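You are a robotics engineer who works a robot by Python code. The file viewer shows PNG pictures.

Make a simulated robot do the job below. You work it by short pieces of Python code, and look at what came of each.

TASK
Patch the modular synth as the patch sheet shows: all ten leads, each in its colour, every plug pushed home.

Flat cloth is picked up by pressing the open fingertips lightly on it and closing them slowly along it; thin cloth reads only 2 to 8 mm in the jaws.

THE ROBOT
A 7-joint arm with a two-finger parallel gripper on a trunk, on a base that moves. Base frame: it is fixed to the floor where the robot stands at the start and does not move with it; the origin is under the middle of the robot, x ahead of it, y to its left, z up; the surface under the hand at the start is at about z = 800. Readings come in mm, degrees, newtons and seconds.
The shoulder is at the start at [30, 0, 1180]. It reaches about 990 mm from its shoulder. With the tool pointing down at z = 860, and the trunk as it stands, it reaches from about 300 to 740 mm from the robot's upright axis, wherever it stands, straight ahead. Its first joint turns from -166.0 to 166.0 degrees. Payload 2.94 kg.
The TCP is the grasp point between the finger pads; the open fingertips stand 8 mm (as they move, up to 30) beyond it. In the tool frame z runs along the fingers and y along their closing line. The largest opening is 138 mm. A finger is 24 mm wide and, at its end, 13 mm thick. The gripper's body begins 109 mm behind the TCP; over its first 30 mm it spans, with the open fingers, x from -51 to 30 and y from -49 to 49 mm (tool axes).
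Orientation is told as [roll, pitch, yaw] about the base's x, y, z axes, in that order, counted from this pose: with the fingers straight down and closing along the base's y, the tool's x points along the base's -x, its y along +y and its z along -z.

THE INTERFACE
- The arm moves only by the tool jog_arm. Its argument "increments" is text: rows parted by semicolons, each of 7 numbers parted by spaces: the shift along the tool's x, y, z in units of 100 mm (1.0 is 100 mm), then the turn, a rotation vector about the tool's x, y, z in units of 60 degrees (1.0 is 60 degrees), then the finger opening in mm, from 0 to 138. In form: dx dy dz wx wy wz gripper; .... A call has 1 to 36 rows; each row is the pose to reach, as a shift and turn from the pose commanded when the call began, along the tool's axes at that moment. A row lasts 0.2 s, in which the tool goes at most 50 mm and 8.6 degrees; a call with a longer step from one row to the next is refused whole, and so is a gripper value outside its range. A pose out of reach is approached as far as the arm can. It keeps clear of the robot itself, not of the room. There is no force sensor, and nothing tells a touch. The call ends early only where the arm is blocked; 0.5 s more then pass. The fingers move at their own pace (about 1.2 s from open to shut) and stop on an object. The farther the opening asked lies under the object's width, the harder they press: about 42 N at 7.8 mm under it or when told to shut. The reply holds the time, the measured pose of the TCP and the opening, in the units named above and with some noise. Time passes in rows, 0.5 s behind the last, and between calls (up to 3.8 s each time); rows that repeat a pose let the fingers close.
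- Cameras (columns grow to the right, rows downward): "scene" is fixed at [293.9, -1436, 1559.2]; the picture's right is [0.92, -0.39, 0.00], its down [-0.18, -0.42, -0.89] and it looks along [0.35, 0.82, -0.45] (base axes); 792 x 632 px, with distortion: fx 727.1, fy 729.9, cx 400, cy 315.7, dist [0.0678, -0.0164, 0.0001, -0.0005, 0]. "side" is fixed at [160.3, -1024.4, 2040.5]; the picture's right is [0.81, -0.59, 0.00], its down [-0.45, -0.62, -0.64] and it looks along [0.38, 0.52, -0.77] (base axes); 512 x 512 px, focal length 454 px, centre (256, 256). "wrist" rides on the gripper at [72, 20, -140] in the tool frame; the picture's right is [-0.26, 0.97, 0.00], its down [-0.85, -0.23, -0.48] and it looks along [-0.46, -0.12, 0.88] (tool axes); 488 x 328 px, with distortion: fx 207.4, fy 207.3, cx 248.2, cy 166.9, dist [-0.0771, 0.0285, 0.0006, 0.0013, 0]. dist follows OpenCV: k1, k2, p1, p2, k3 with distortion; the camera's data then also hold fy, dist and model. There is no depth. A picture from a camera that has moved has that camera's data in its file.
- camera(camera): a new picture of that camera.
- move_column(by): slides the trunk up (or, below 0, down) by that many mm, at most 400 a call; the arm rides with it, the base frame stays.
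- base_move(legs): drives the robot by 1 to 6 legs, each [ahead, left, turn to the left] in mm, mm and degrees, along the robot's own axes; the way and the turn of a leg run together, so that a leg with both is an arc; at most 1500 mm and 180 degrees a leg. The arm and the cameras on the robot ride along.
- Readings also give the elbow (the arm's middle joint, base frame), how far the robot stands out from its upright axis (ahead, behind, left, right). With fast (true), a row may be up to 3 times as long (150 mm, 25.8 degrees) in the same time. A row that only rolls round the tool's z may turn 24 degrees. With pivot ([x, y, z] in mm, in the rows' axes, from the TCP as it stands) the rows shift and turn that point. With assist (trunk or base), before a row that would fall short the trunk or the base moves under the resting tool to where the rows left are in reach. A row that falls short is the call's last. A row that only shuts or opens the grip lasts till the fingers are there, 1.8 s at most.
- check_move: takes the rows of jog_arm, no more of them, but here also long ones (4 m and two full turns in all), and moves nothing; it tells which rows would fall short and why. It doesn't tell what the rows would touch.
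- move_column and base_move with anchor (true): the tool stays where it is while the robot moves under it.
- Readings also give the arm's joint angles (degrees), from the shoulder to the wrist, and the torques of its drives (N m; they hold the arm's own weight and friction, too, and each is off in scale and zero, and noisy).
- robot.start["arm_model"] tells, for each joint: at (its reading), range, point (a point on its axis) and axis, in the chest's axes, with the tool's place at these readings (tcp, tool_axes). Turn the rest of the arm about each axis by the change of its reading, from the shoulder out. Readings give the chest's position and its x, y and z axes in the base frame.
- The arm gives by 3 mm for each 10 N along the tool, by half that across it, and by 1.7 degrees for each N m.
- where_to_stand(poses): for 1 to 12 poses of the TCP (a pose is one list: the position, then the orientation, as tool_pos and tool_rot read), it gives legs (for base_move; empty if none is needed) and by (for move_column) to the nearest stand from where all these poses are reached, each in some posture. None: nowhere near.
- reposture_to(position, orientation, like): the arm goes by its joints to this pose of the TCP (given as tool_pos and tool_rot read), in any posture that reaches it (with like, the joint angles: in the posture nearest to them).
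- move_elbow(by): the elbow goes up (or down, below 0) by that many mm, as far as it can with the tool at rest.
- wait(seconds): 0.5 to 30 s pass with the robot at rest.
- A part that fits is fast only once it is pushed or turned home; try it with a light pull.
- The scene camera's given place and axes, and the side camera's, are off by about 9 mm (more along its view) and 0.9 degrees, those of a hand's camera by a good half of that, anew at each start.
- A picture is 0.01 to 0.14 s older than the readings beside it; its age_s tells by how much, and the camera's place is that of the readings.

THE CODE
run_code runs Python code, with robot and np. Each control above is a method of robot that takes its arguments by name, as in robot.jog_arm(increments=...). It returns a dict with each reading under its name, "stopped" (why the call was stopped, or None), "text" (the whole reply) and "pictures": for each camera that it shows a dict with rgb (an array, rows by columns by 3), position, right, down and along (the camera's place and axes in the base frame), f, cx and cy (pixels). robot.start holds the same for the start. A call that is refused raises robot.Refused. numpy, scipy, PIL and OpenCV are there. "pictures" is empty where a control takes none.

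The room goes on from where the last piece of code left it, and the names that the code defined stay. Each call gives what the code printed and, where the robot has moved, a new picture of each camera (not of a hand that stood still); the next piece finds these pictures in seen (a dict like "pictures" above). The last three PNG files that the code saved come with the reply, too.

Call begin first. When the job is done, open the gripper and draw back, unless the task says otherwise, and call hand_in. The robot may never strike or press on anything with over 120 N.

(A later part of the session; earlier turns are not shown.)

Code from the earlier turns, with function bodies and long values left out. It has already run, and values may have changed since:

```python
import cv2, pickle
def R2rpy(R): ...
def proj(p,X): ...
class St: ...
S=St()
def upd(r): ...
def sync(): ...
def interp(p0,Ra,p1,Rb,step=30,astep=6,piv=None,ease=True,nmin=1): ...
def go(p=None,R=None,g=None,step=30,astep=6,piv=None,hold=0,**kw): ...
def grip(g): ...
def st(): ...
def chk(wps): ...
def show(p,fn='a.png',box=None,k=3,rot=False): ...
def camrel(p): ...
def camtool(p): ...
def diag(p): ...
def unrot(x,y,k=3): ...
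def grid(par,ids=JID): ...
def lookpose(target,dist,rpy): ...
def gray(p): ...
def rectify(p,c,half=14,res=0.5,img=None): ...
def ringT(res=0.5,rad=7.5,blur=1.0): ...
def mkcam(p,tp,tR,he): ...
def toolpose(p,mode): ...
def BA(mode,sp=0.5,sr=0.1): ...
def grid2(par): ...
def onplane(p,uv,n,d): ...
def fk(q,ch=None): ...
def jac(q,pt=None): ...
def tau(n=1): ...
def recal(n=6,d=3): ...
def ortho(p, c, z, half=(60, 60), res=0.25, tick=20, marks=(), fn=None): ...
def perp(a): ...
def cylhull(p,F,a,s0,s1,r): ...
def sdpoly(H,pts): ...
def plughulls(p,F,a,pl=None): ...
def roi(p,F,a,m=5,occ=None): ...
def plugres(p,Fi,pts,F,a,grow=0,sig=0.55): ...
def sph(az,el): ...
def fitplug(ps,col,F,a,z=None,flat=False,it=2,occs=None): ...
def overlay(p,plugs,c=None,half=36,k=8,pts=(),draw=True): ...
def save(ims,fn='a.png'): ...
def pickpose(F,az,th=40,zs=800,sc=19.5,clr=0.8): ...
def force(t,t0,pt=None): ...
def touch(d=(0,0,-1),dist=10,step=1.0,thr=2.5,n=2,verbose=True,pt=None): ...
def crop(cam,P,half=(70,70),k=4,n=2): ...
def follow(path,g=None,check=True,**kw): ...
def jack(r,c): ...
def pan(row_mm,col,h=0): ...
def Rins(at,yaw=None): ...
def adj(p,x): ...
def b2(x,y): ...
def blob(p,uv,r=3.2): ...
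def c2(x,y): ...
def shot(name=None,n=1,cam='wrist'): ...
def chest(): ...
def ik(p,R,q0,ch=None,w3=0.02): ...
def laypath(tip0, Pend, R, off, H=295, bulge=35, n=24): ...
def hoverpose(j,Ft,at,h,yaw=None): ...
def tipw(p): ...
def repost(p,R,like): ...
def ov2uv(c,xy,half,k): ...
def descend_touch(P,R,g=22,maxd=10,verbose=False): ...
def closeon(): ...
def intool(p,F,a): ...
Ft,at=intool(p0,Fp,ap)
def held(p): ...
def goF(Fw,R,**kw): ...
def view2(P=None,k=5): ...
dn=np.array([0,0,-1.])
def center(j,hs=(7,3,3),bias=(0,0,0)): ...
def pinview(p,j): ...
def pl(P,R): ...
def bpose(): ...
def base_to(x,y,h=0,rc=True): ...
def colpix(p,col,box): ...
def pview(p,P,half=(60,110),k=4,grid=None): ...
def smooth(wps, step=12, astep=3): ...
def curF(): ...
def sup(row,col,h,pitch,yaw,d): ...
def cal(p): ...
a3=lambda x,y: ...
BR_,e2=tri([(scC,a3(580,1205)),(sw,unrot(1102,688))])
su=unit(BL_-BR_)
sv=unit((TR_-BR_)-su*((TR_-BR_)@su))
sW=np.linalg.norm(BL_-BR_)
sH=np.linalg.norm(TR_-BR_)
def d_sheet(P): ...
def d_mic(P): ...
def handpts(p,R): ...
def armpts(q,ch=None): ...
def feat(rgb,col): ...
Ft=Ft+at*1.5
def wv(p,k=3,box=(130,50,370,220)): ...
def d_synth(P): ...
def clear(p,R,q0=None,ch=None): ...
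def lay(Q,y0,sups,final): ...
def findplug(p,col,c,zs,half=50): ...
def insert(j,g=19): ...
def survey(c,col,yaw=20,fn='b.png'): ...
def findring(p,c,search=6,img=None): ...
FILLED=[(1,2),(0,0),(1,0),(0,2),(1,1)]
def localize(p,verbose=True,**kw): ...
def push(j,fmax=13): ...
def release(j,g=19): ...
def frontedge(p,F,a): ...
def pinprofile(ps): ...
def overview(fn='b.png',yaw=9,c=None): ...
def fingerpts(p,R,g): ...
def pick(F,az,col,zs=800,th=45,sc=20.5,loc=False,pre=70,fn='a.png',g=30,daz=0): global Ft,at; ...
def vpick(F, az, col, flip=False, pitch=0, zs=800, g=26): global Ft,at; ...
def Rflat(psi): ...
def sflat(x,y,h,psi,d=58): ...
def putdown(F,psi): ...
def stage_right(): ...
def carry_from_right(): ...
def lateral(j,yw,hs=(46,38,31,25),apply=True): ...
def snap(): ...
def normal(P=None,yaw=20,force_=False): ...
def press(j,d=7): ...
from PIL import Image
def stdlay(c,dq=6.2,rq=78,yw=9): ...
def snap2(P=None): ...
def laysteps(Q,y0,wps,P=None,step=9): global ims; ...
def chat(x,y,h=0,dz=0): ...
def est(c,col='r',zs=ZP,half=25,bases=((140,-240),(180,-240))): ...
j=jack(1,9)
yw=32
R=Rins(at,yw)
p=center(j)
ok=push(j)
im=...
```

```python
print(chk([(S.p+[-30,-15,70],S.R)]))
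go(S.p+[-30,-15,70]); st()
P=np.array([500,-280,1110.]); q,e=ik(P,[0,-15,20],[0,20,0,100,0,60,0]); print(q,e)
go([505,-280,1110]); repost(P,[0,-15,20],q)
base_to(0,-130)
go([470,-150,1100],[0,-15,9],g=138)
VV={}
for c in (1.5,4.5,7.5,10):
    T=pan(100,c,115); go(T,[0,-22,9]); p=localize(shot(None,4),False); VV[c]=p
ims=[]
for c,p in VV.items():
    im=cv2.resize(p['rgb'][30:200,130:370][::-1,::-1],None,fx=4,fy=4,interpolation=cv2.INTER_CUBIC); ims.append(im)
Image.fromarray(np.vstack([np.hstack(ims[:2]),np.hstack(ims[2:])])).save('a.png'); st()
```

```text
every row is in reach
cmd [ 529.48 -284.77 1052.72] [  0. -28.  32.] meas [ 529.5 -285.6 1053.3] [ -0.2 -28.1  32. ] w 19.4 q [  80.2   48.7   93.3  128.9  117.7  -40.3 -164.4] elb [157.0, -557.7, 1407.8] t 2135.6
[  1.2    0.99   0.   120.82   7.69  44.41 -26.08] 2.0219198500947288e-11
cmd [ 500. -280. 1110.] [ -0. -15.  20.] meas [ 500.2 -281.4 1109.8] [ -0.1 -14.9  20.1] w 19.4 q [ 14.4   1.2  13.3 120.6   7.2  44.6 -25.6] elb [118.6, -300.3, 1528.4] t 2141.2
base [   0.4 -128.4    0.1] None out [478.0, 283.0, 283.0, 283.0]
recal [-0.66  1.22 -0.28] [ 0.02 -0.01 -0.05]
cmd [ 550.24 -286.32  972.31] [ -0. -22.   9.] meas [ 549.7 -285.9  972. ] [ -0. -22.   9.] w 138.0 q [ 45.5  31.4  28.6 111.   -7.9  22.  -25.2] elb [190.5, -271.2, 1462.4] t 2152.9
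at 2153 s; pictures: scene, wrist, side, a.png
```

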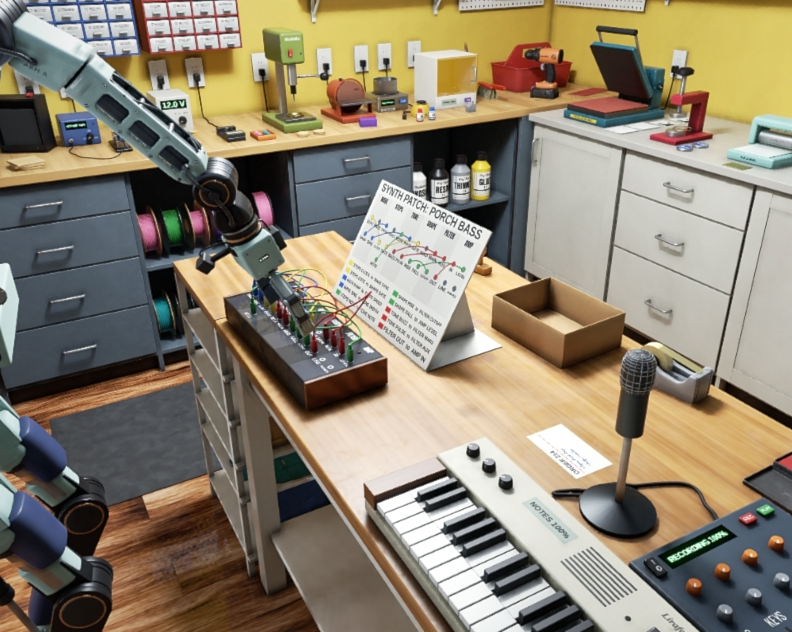

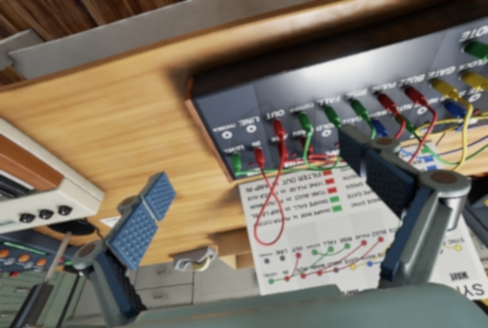

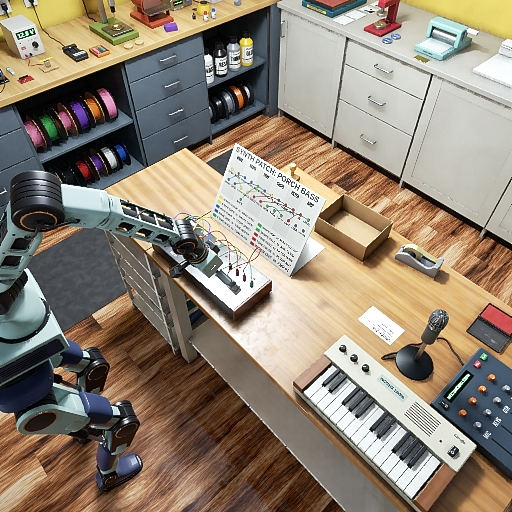

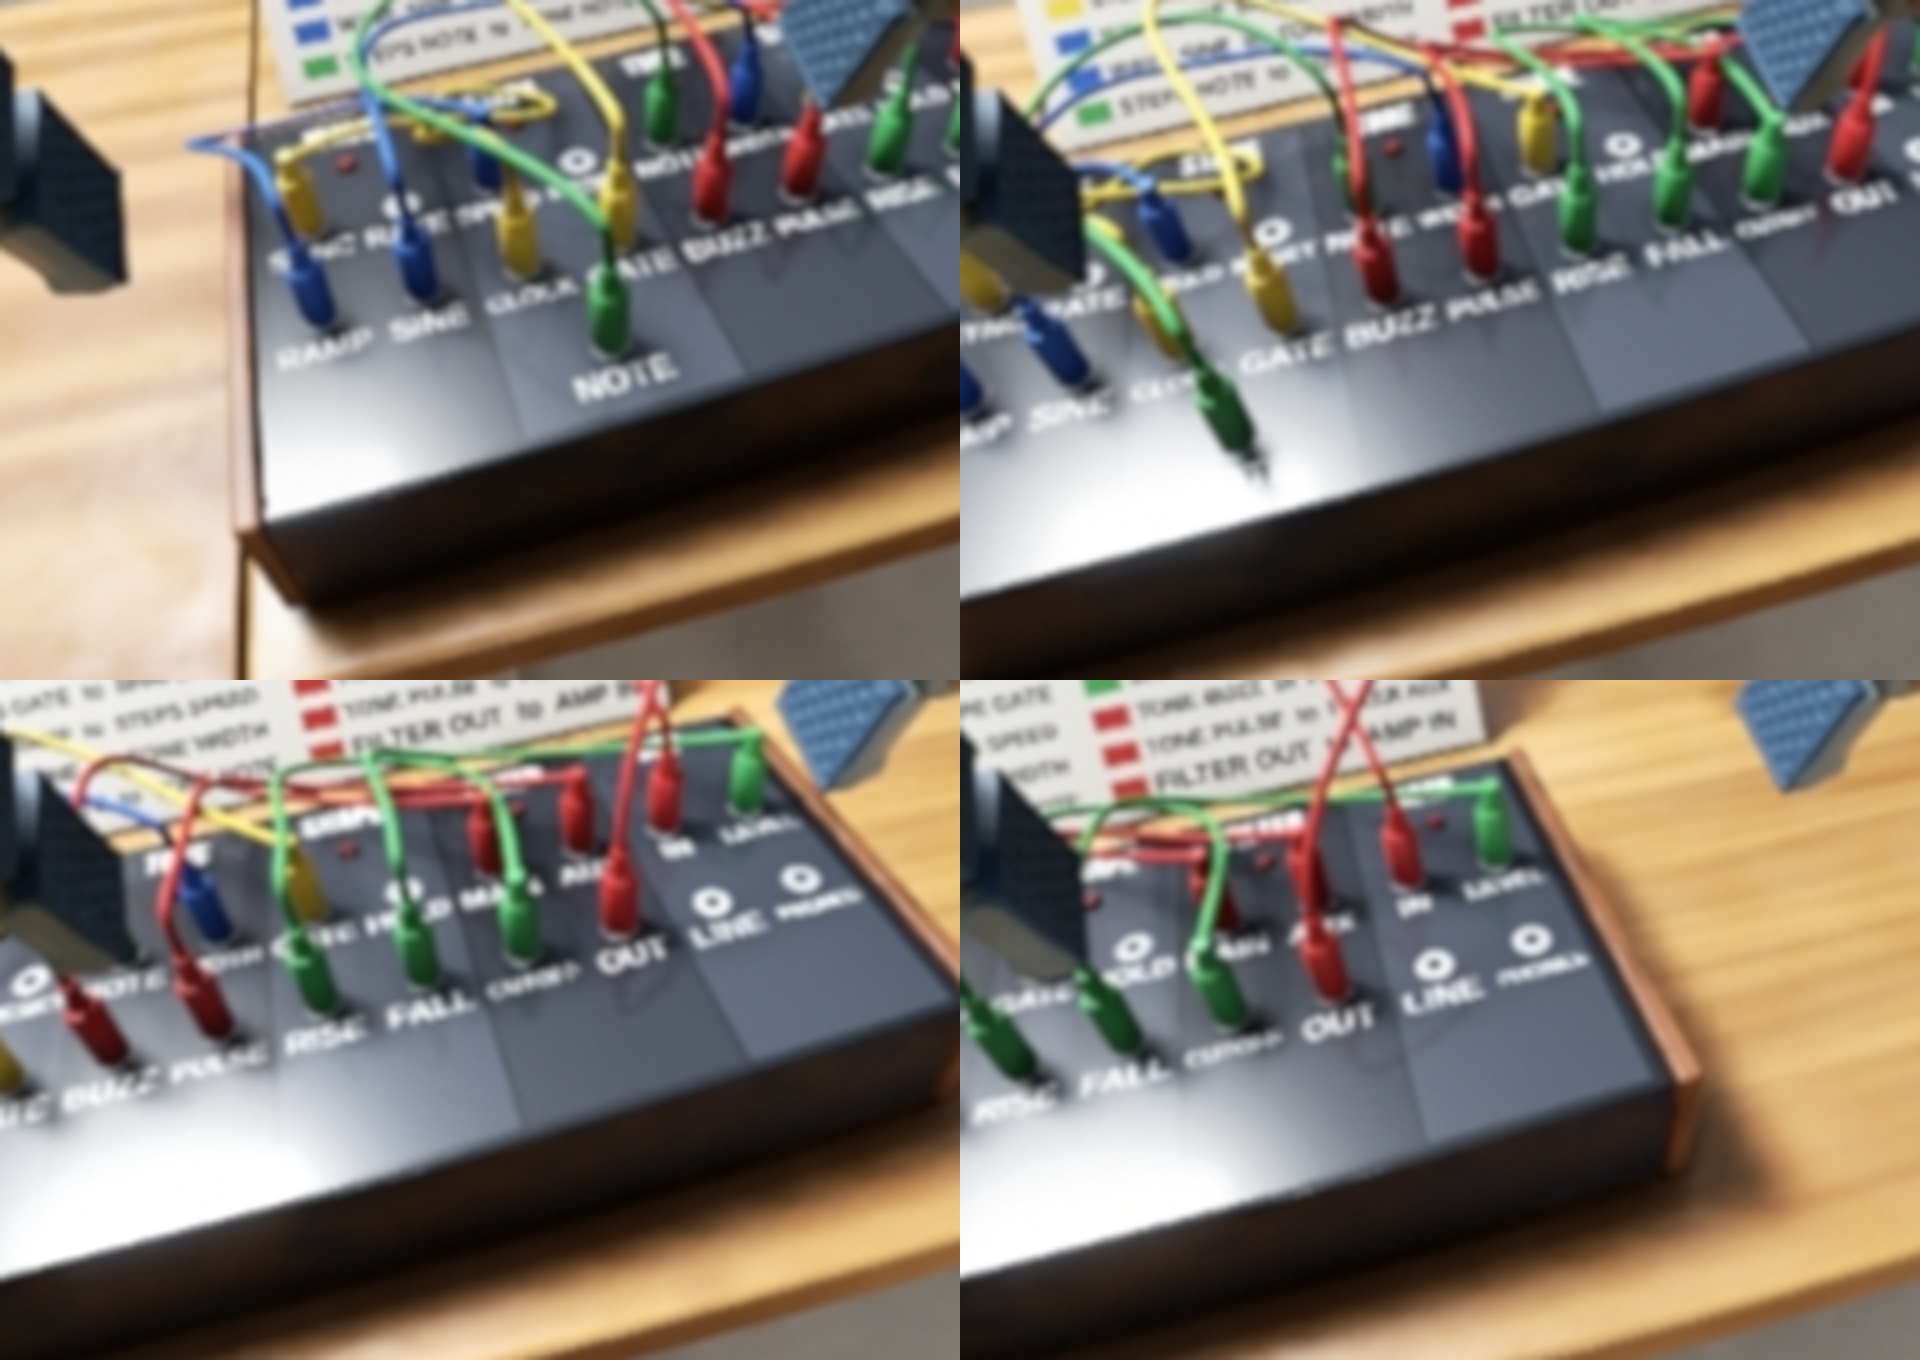

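```python
go([500,-280,1060],[0,-20,9],g=138); base_to(-60,-130)
LV={}
for c in (10,8,6,4,2,0):
    T=pan(135,c,70); 
    try:
        go(T,[0,-40,9]); LV[c]=localize(shot(None,5),False)
    except RuntimeError as ex: print(c,ex)
st()
tiles=[]
for (r_,c_) in sorted(set(FILLED),key=lambda t:(t[0],t[1])):
    jj=jack(r_,c_); best=None
    for c,p in list(LV.items()):
        # prefer near views in which no plug stands in front
        uv=proj(p,jj+[0,0,8]); occ=min([np.abs(proj(p,jack(*o)+[0,0,25])-uv)@[1,0.25] for o in set(FILLED) if o[0]>r_] or [99])
        sc_=abs(c-c_)+(0 if occ>11 else 10-occ/2)
        if best is None or sc_<best[0]: best=(sc_,p)
    im=overlay(best[1],[(jj,dn)],half=24,k=6)[::-1,::-1].copy(); cv2.putText(im,str((r_,c_)),(4,18),0,0.6,(255,255,0),2); tiles.append(im)
print(len(tiles),tiles[0].shape)
Image.fromarray(np.vstack([np.hstack(tiles[i*5:i*5+5]) for i in range(4)])).save('a.png')
```

```text
base [ -64.  -132.6   -0. ] None out [527.0, 283.0, 283.0, 283.0]
recal [-0.11  0.51 -0.87] [ 0.03 -0.01  0.05]
cmd [462.28  43.96 927.31] [  0. -40.   9.] meas [462.8  42.5 927.6] [ -0.1 -40.    9.1] w 138.0 q [  1.1  34.7  29.  131.3  43.4 -32.  -38.5] elb [195.0, -119.6, 1446.9] t 2165.0
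20 (288, 288, 3)
at 2165 s; pictures: scene, wrist, side, a.png
```

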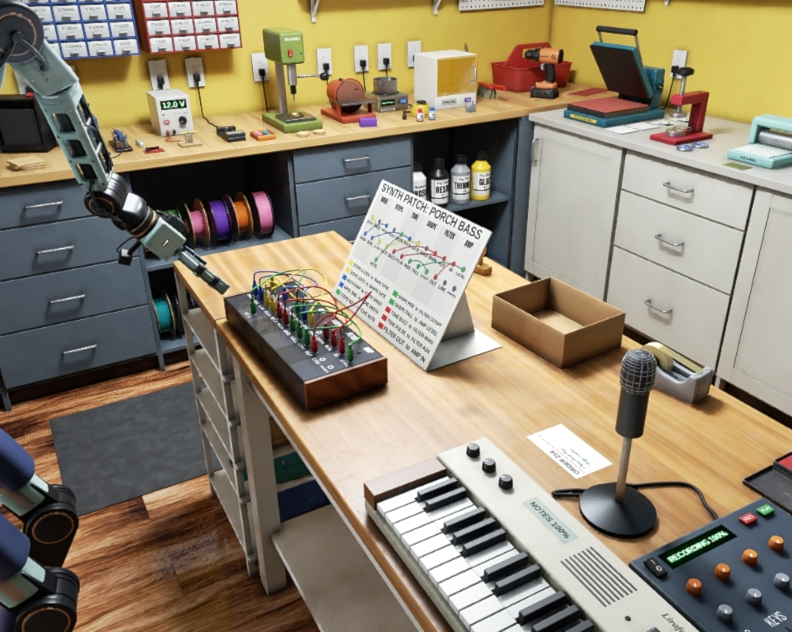

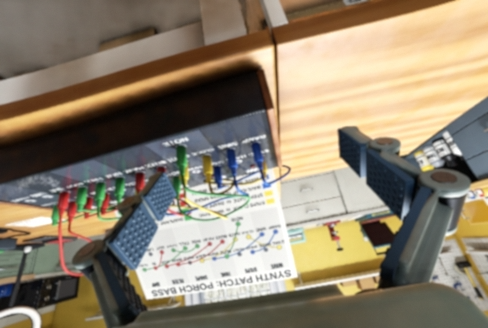

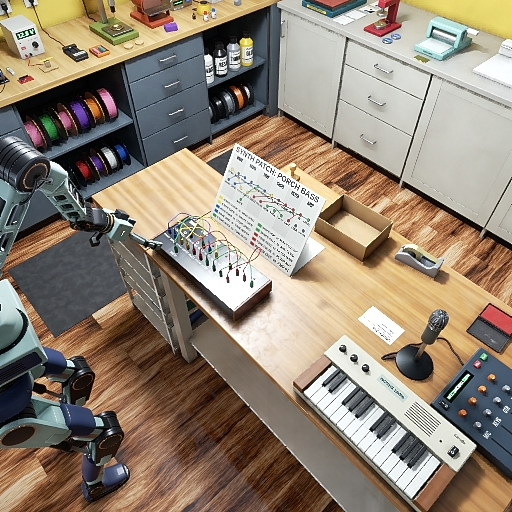

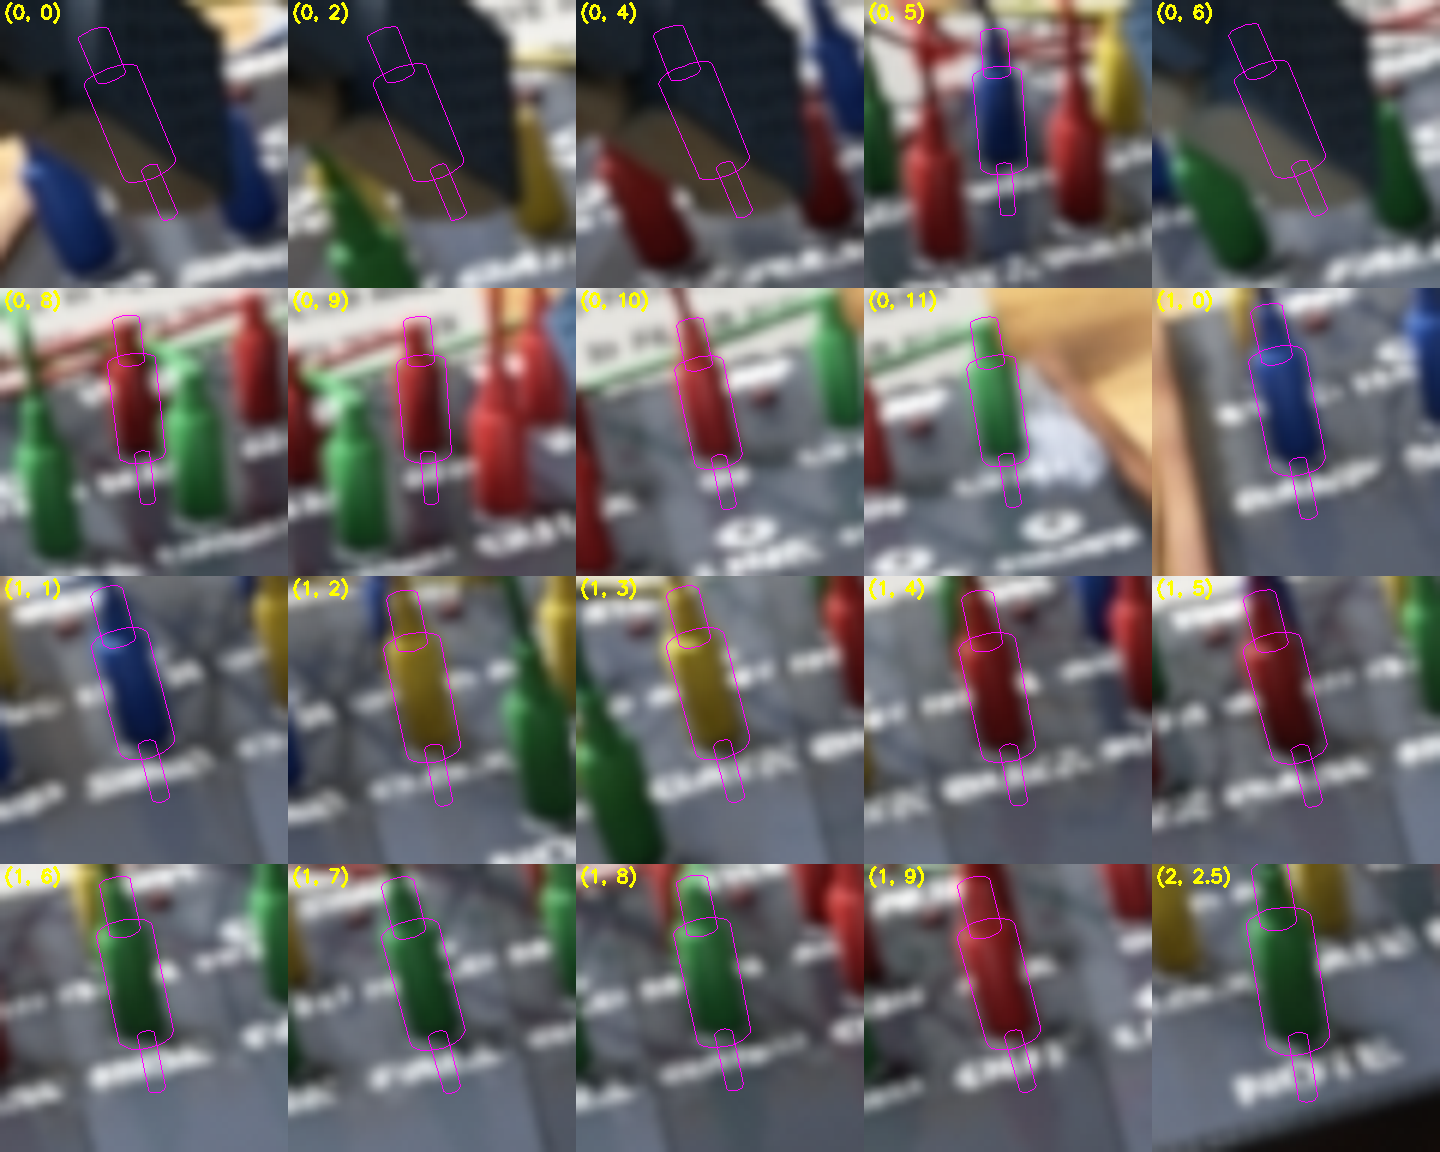

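```python
tiles=[]
for c_,cv_ in ((0,-1),(2,1),(4,3.3),(6,5)):
    go(pan(135,cv_,75),[0,-40,9]); p=localize(shot(None,5),False)
    im=overlay(p,[(jack(0,c_),dn)],half=24,k=8)[::-1,::-1].copy(); cv2.putText(im,str((0,c_)),(4,18),0,0.6,(255,255,0),2); tiles.append(im)
save(tiles,'a.png')
go([470,-110,1090],[0,-25,9]); base_to(40,-130)
go([640,-105,1090],[0,-38,9],g=138); p=shot('sheet',5)
aa,bb=np.meshgrid(np.arange(-10,sW+10,0.35),np.arange(sH+10,-10,-0.35)); PP=BR_+np.outer(aa.ravel(),su)+np.outer(bb.ravel(),sv); uv=proj(p,PP)
im=cv2.remap(p['rgb'],uv[:,0].reshape(aa.shape).astype(np.float32),uv[:,1].reshape(aa.shape).astype(np.float32),cv2.INTER_CUBIC)
Image.fromarray(im[:,::-1] if su[1]>0 else im).save('b.png')
go([600,-110,1100],[0,-10,9]); p=overview(fn='c.png',c=pan(10,5.5)); st()
```

```text
base [  42.6 -129.3   -0.4] None out [559.0, 283.0, 283.0, 283.0]
recal [-0.23 -0.48  0.49] [-0.03 -0.1   0.01]
cmd [ 630.1  -121.09 1060.  ] [ 0. 12.  9.] meas [ 629.4 -121.4 1058.9] [ 0.  12.3  9. ] w 138.0 q [ -5.9  43.5  -7.6  65.5   3.2  83.3 -10. ] elb [345.9, -105.6, 1406.0] t 2179.5
at 2179 s; pictures: scene, wrist, side, a.png, b.png, c.png
```

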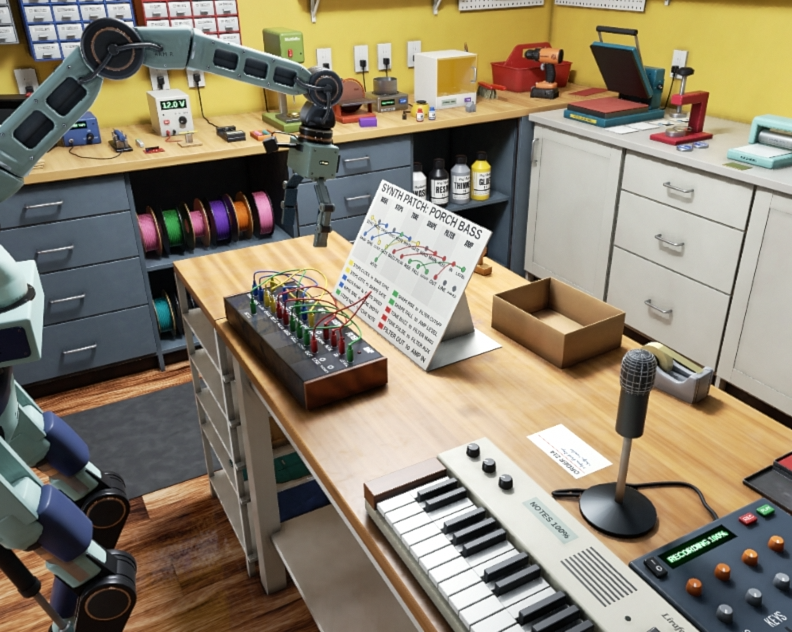

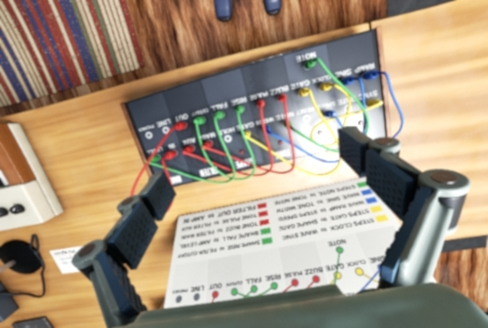

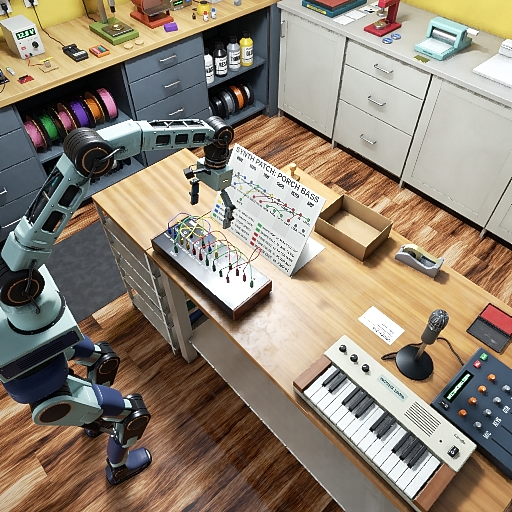

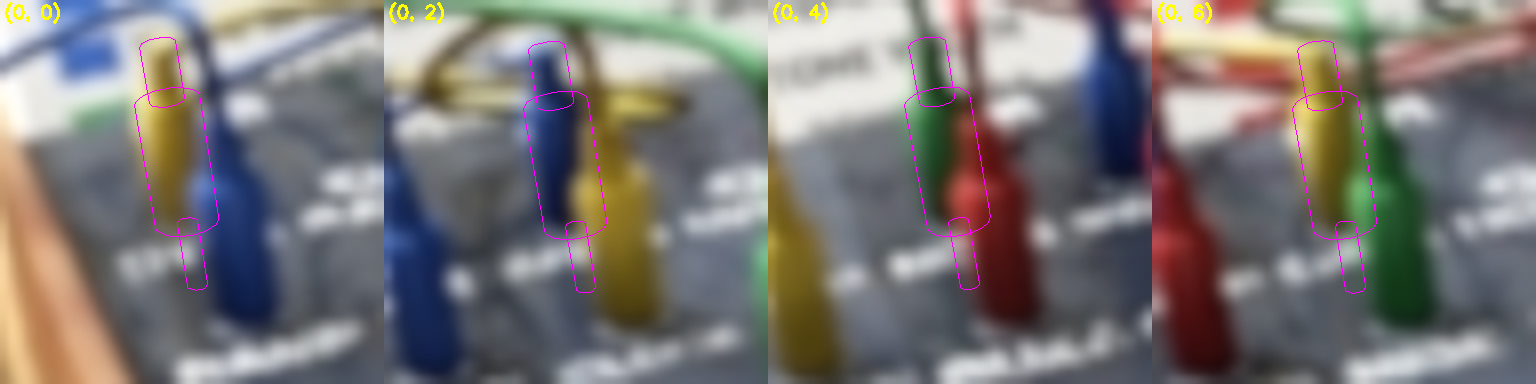

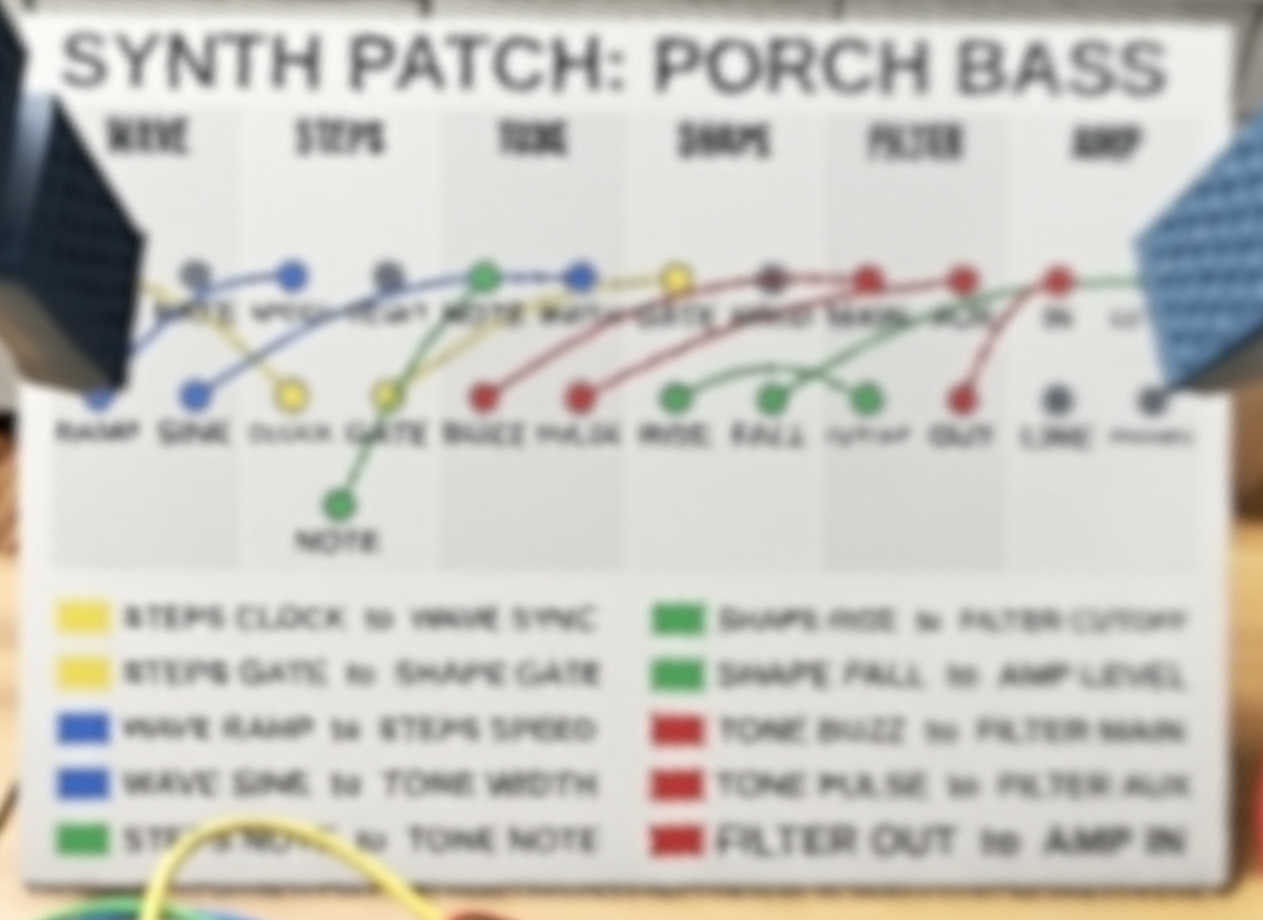

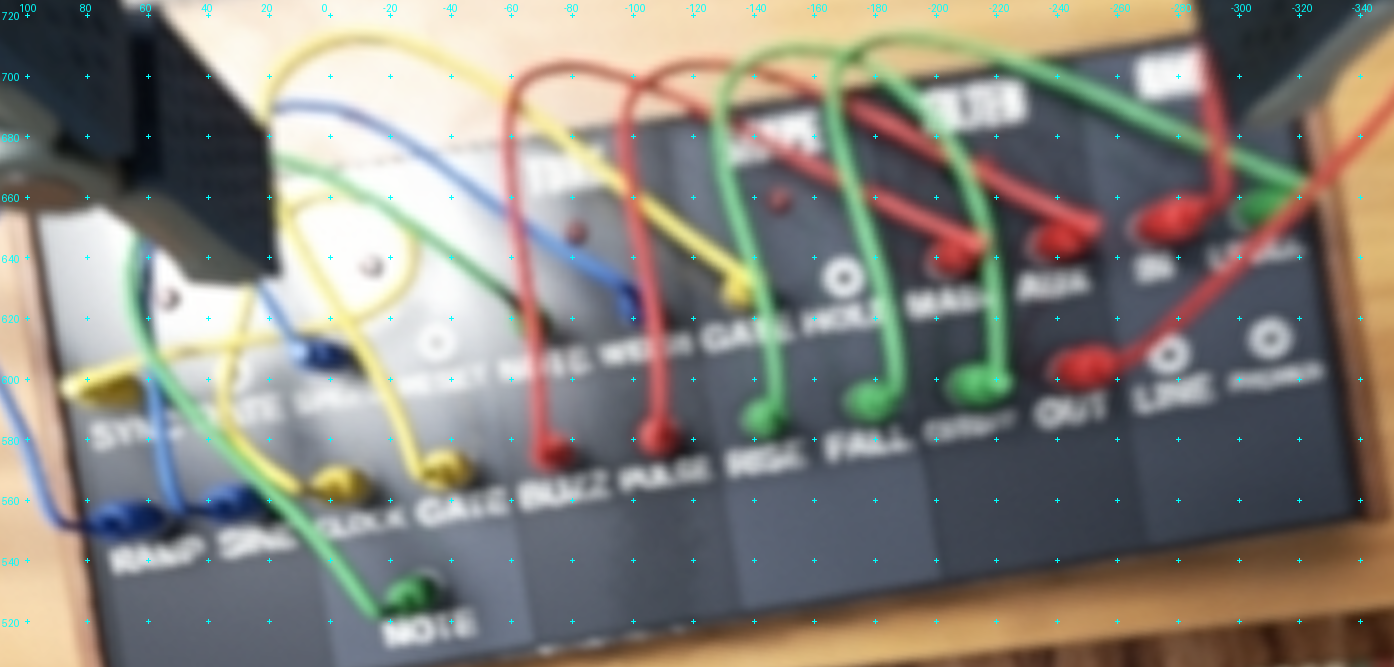

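```python
go([560,-120,1180],[0,0,0],g=138); go([430,-120,1200],[0,0,0]); base_to(-20,-130,rc=False); upd(robot.wait(seconds=3))
a0=robot.start['pictures']['scene']['rgb']; a1=robot.camera(camera='scene')['pictures']['scene']['rgb']
Image.fromarray(np.hstack([a0,a1])).save('a.png')
save([crop('scene',pan(20,5.5,40),(100,85),6)],'b.png'); st()
```

```text
base [ -20.6 -133.1    0.3] None out [438.0, 283.0, 283.0, 283.0]
cmd [ 365.3 -118.  1200. ] [0.1 0.  0.4] meas [ 365.1 -118.  1199.8] [0.1 0.  0.4] w 138.0 q [-18.5  -3.9 -16.  108.8  -1.1  75.1   2.6] elb [20.2, -136.8, 1528.8] t 2186.9
at 2187 s; pictures: scene, wrist, side, a.png, b.png
```

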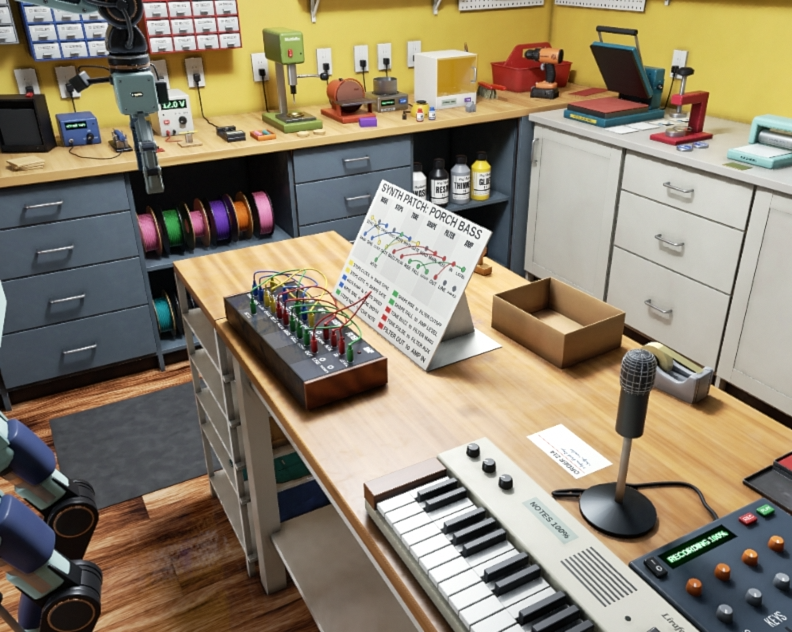

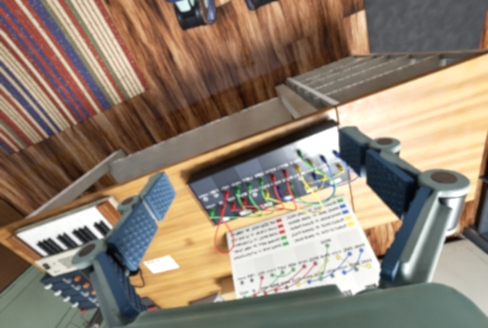

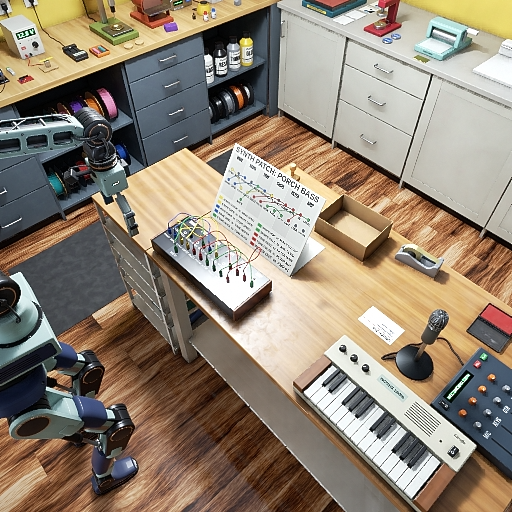

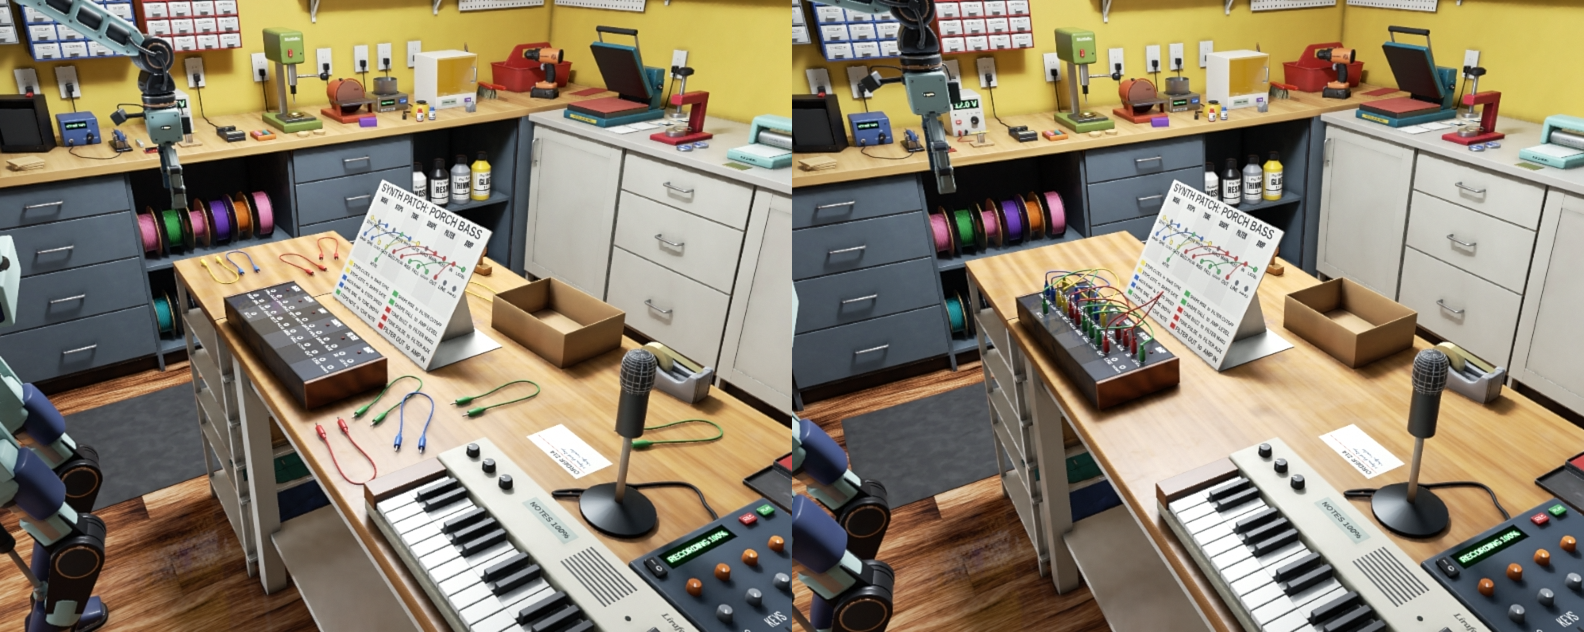

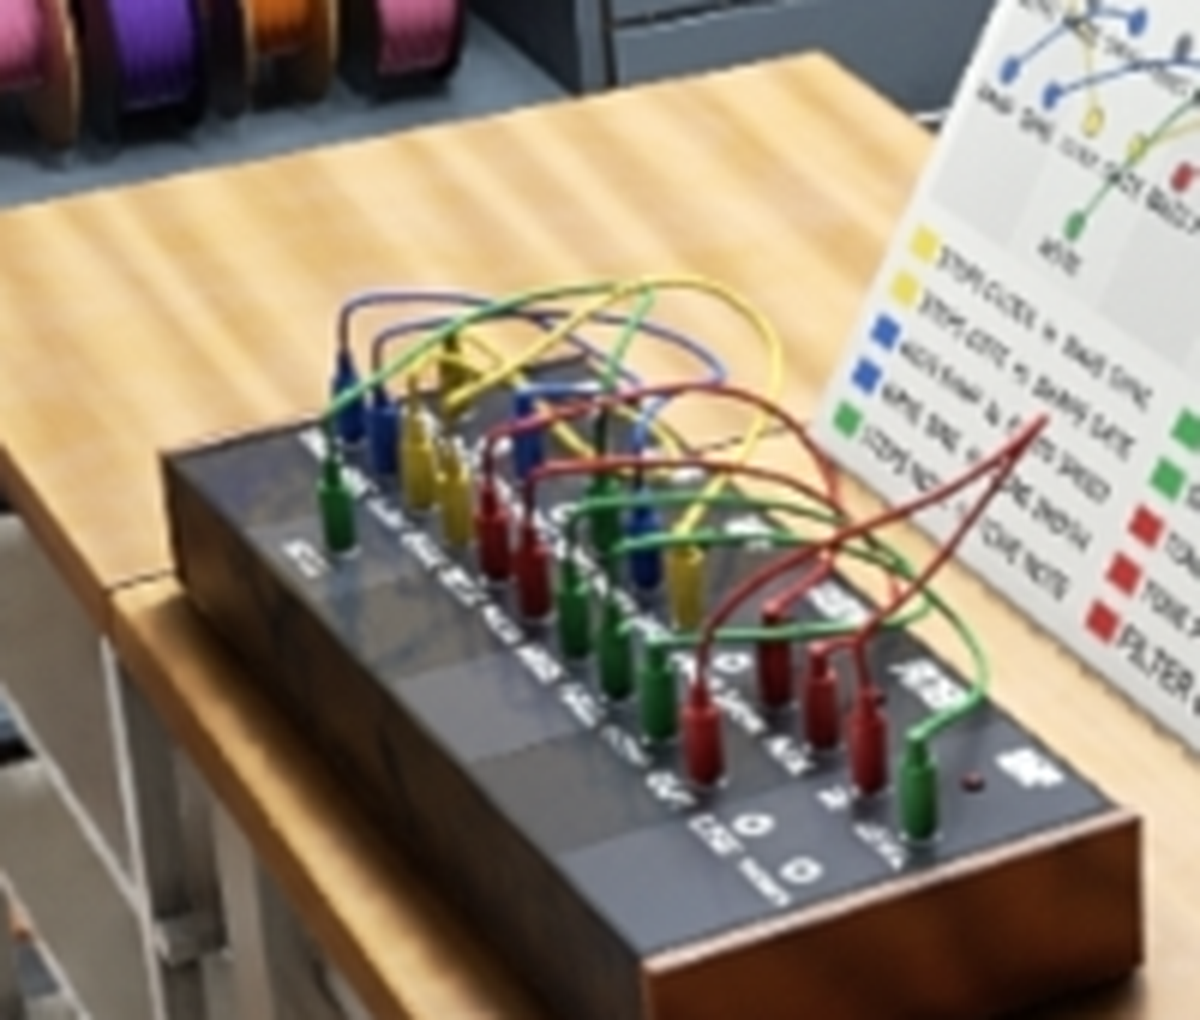

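Request:
hand_in()

```text
Handed in.
```

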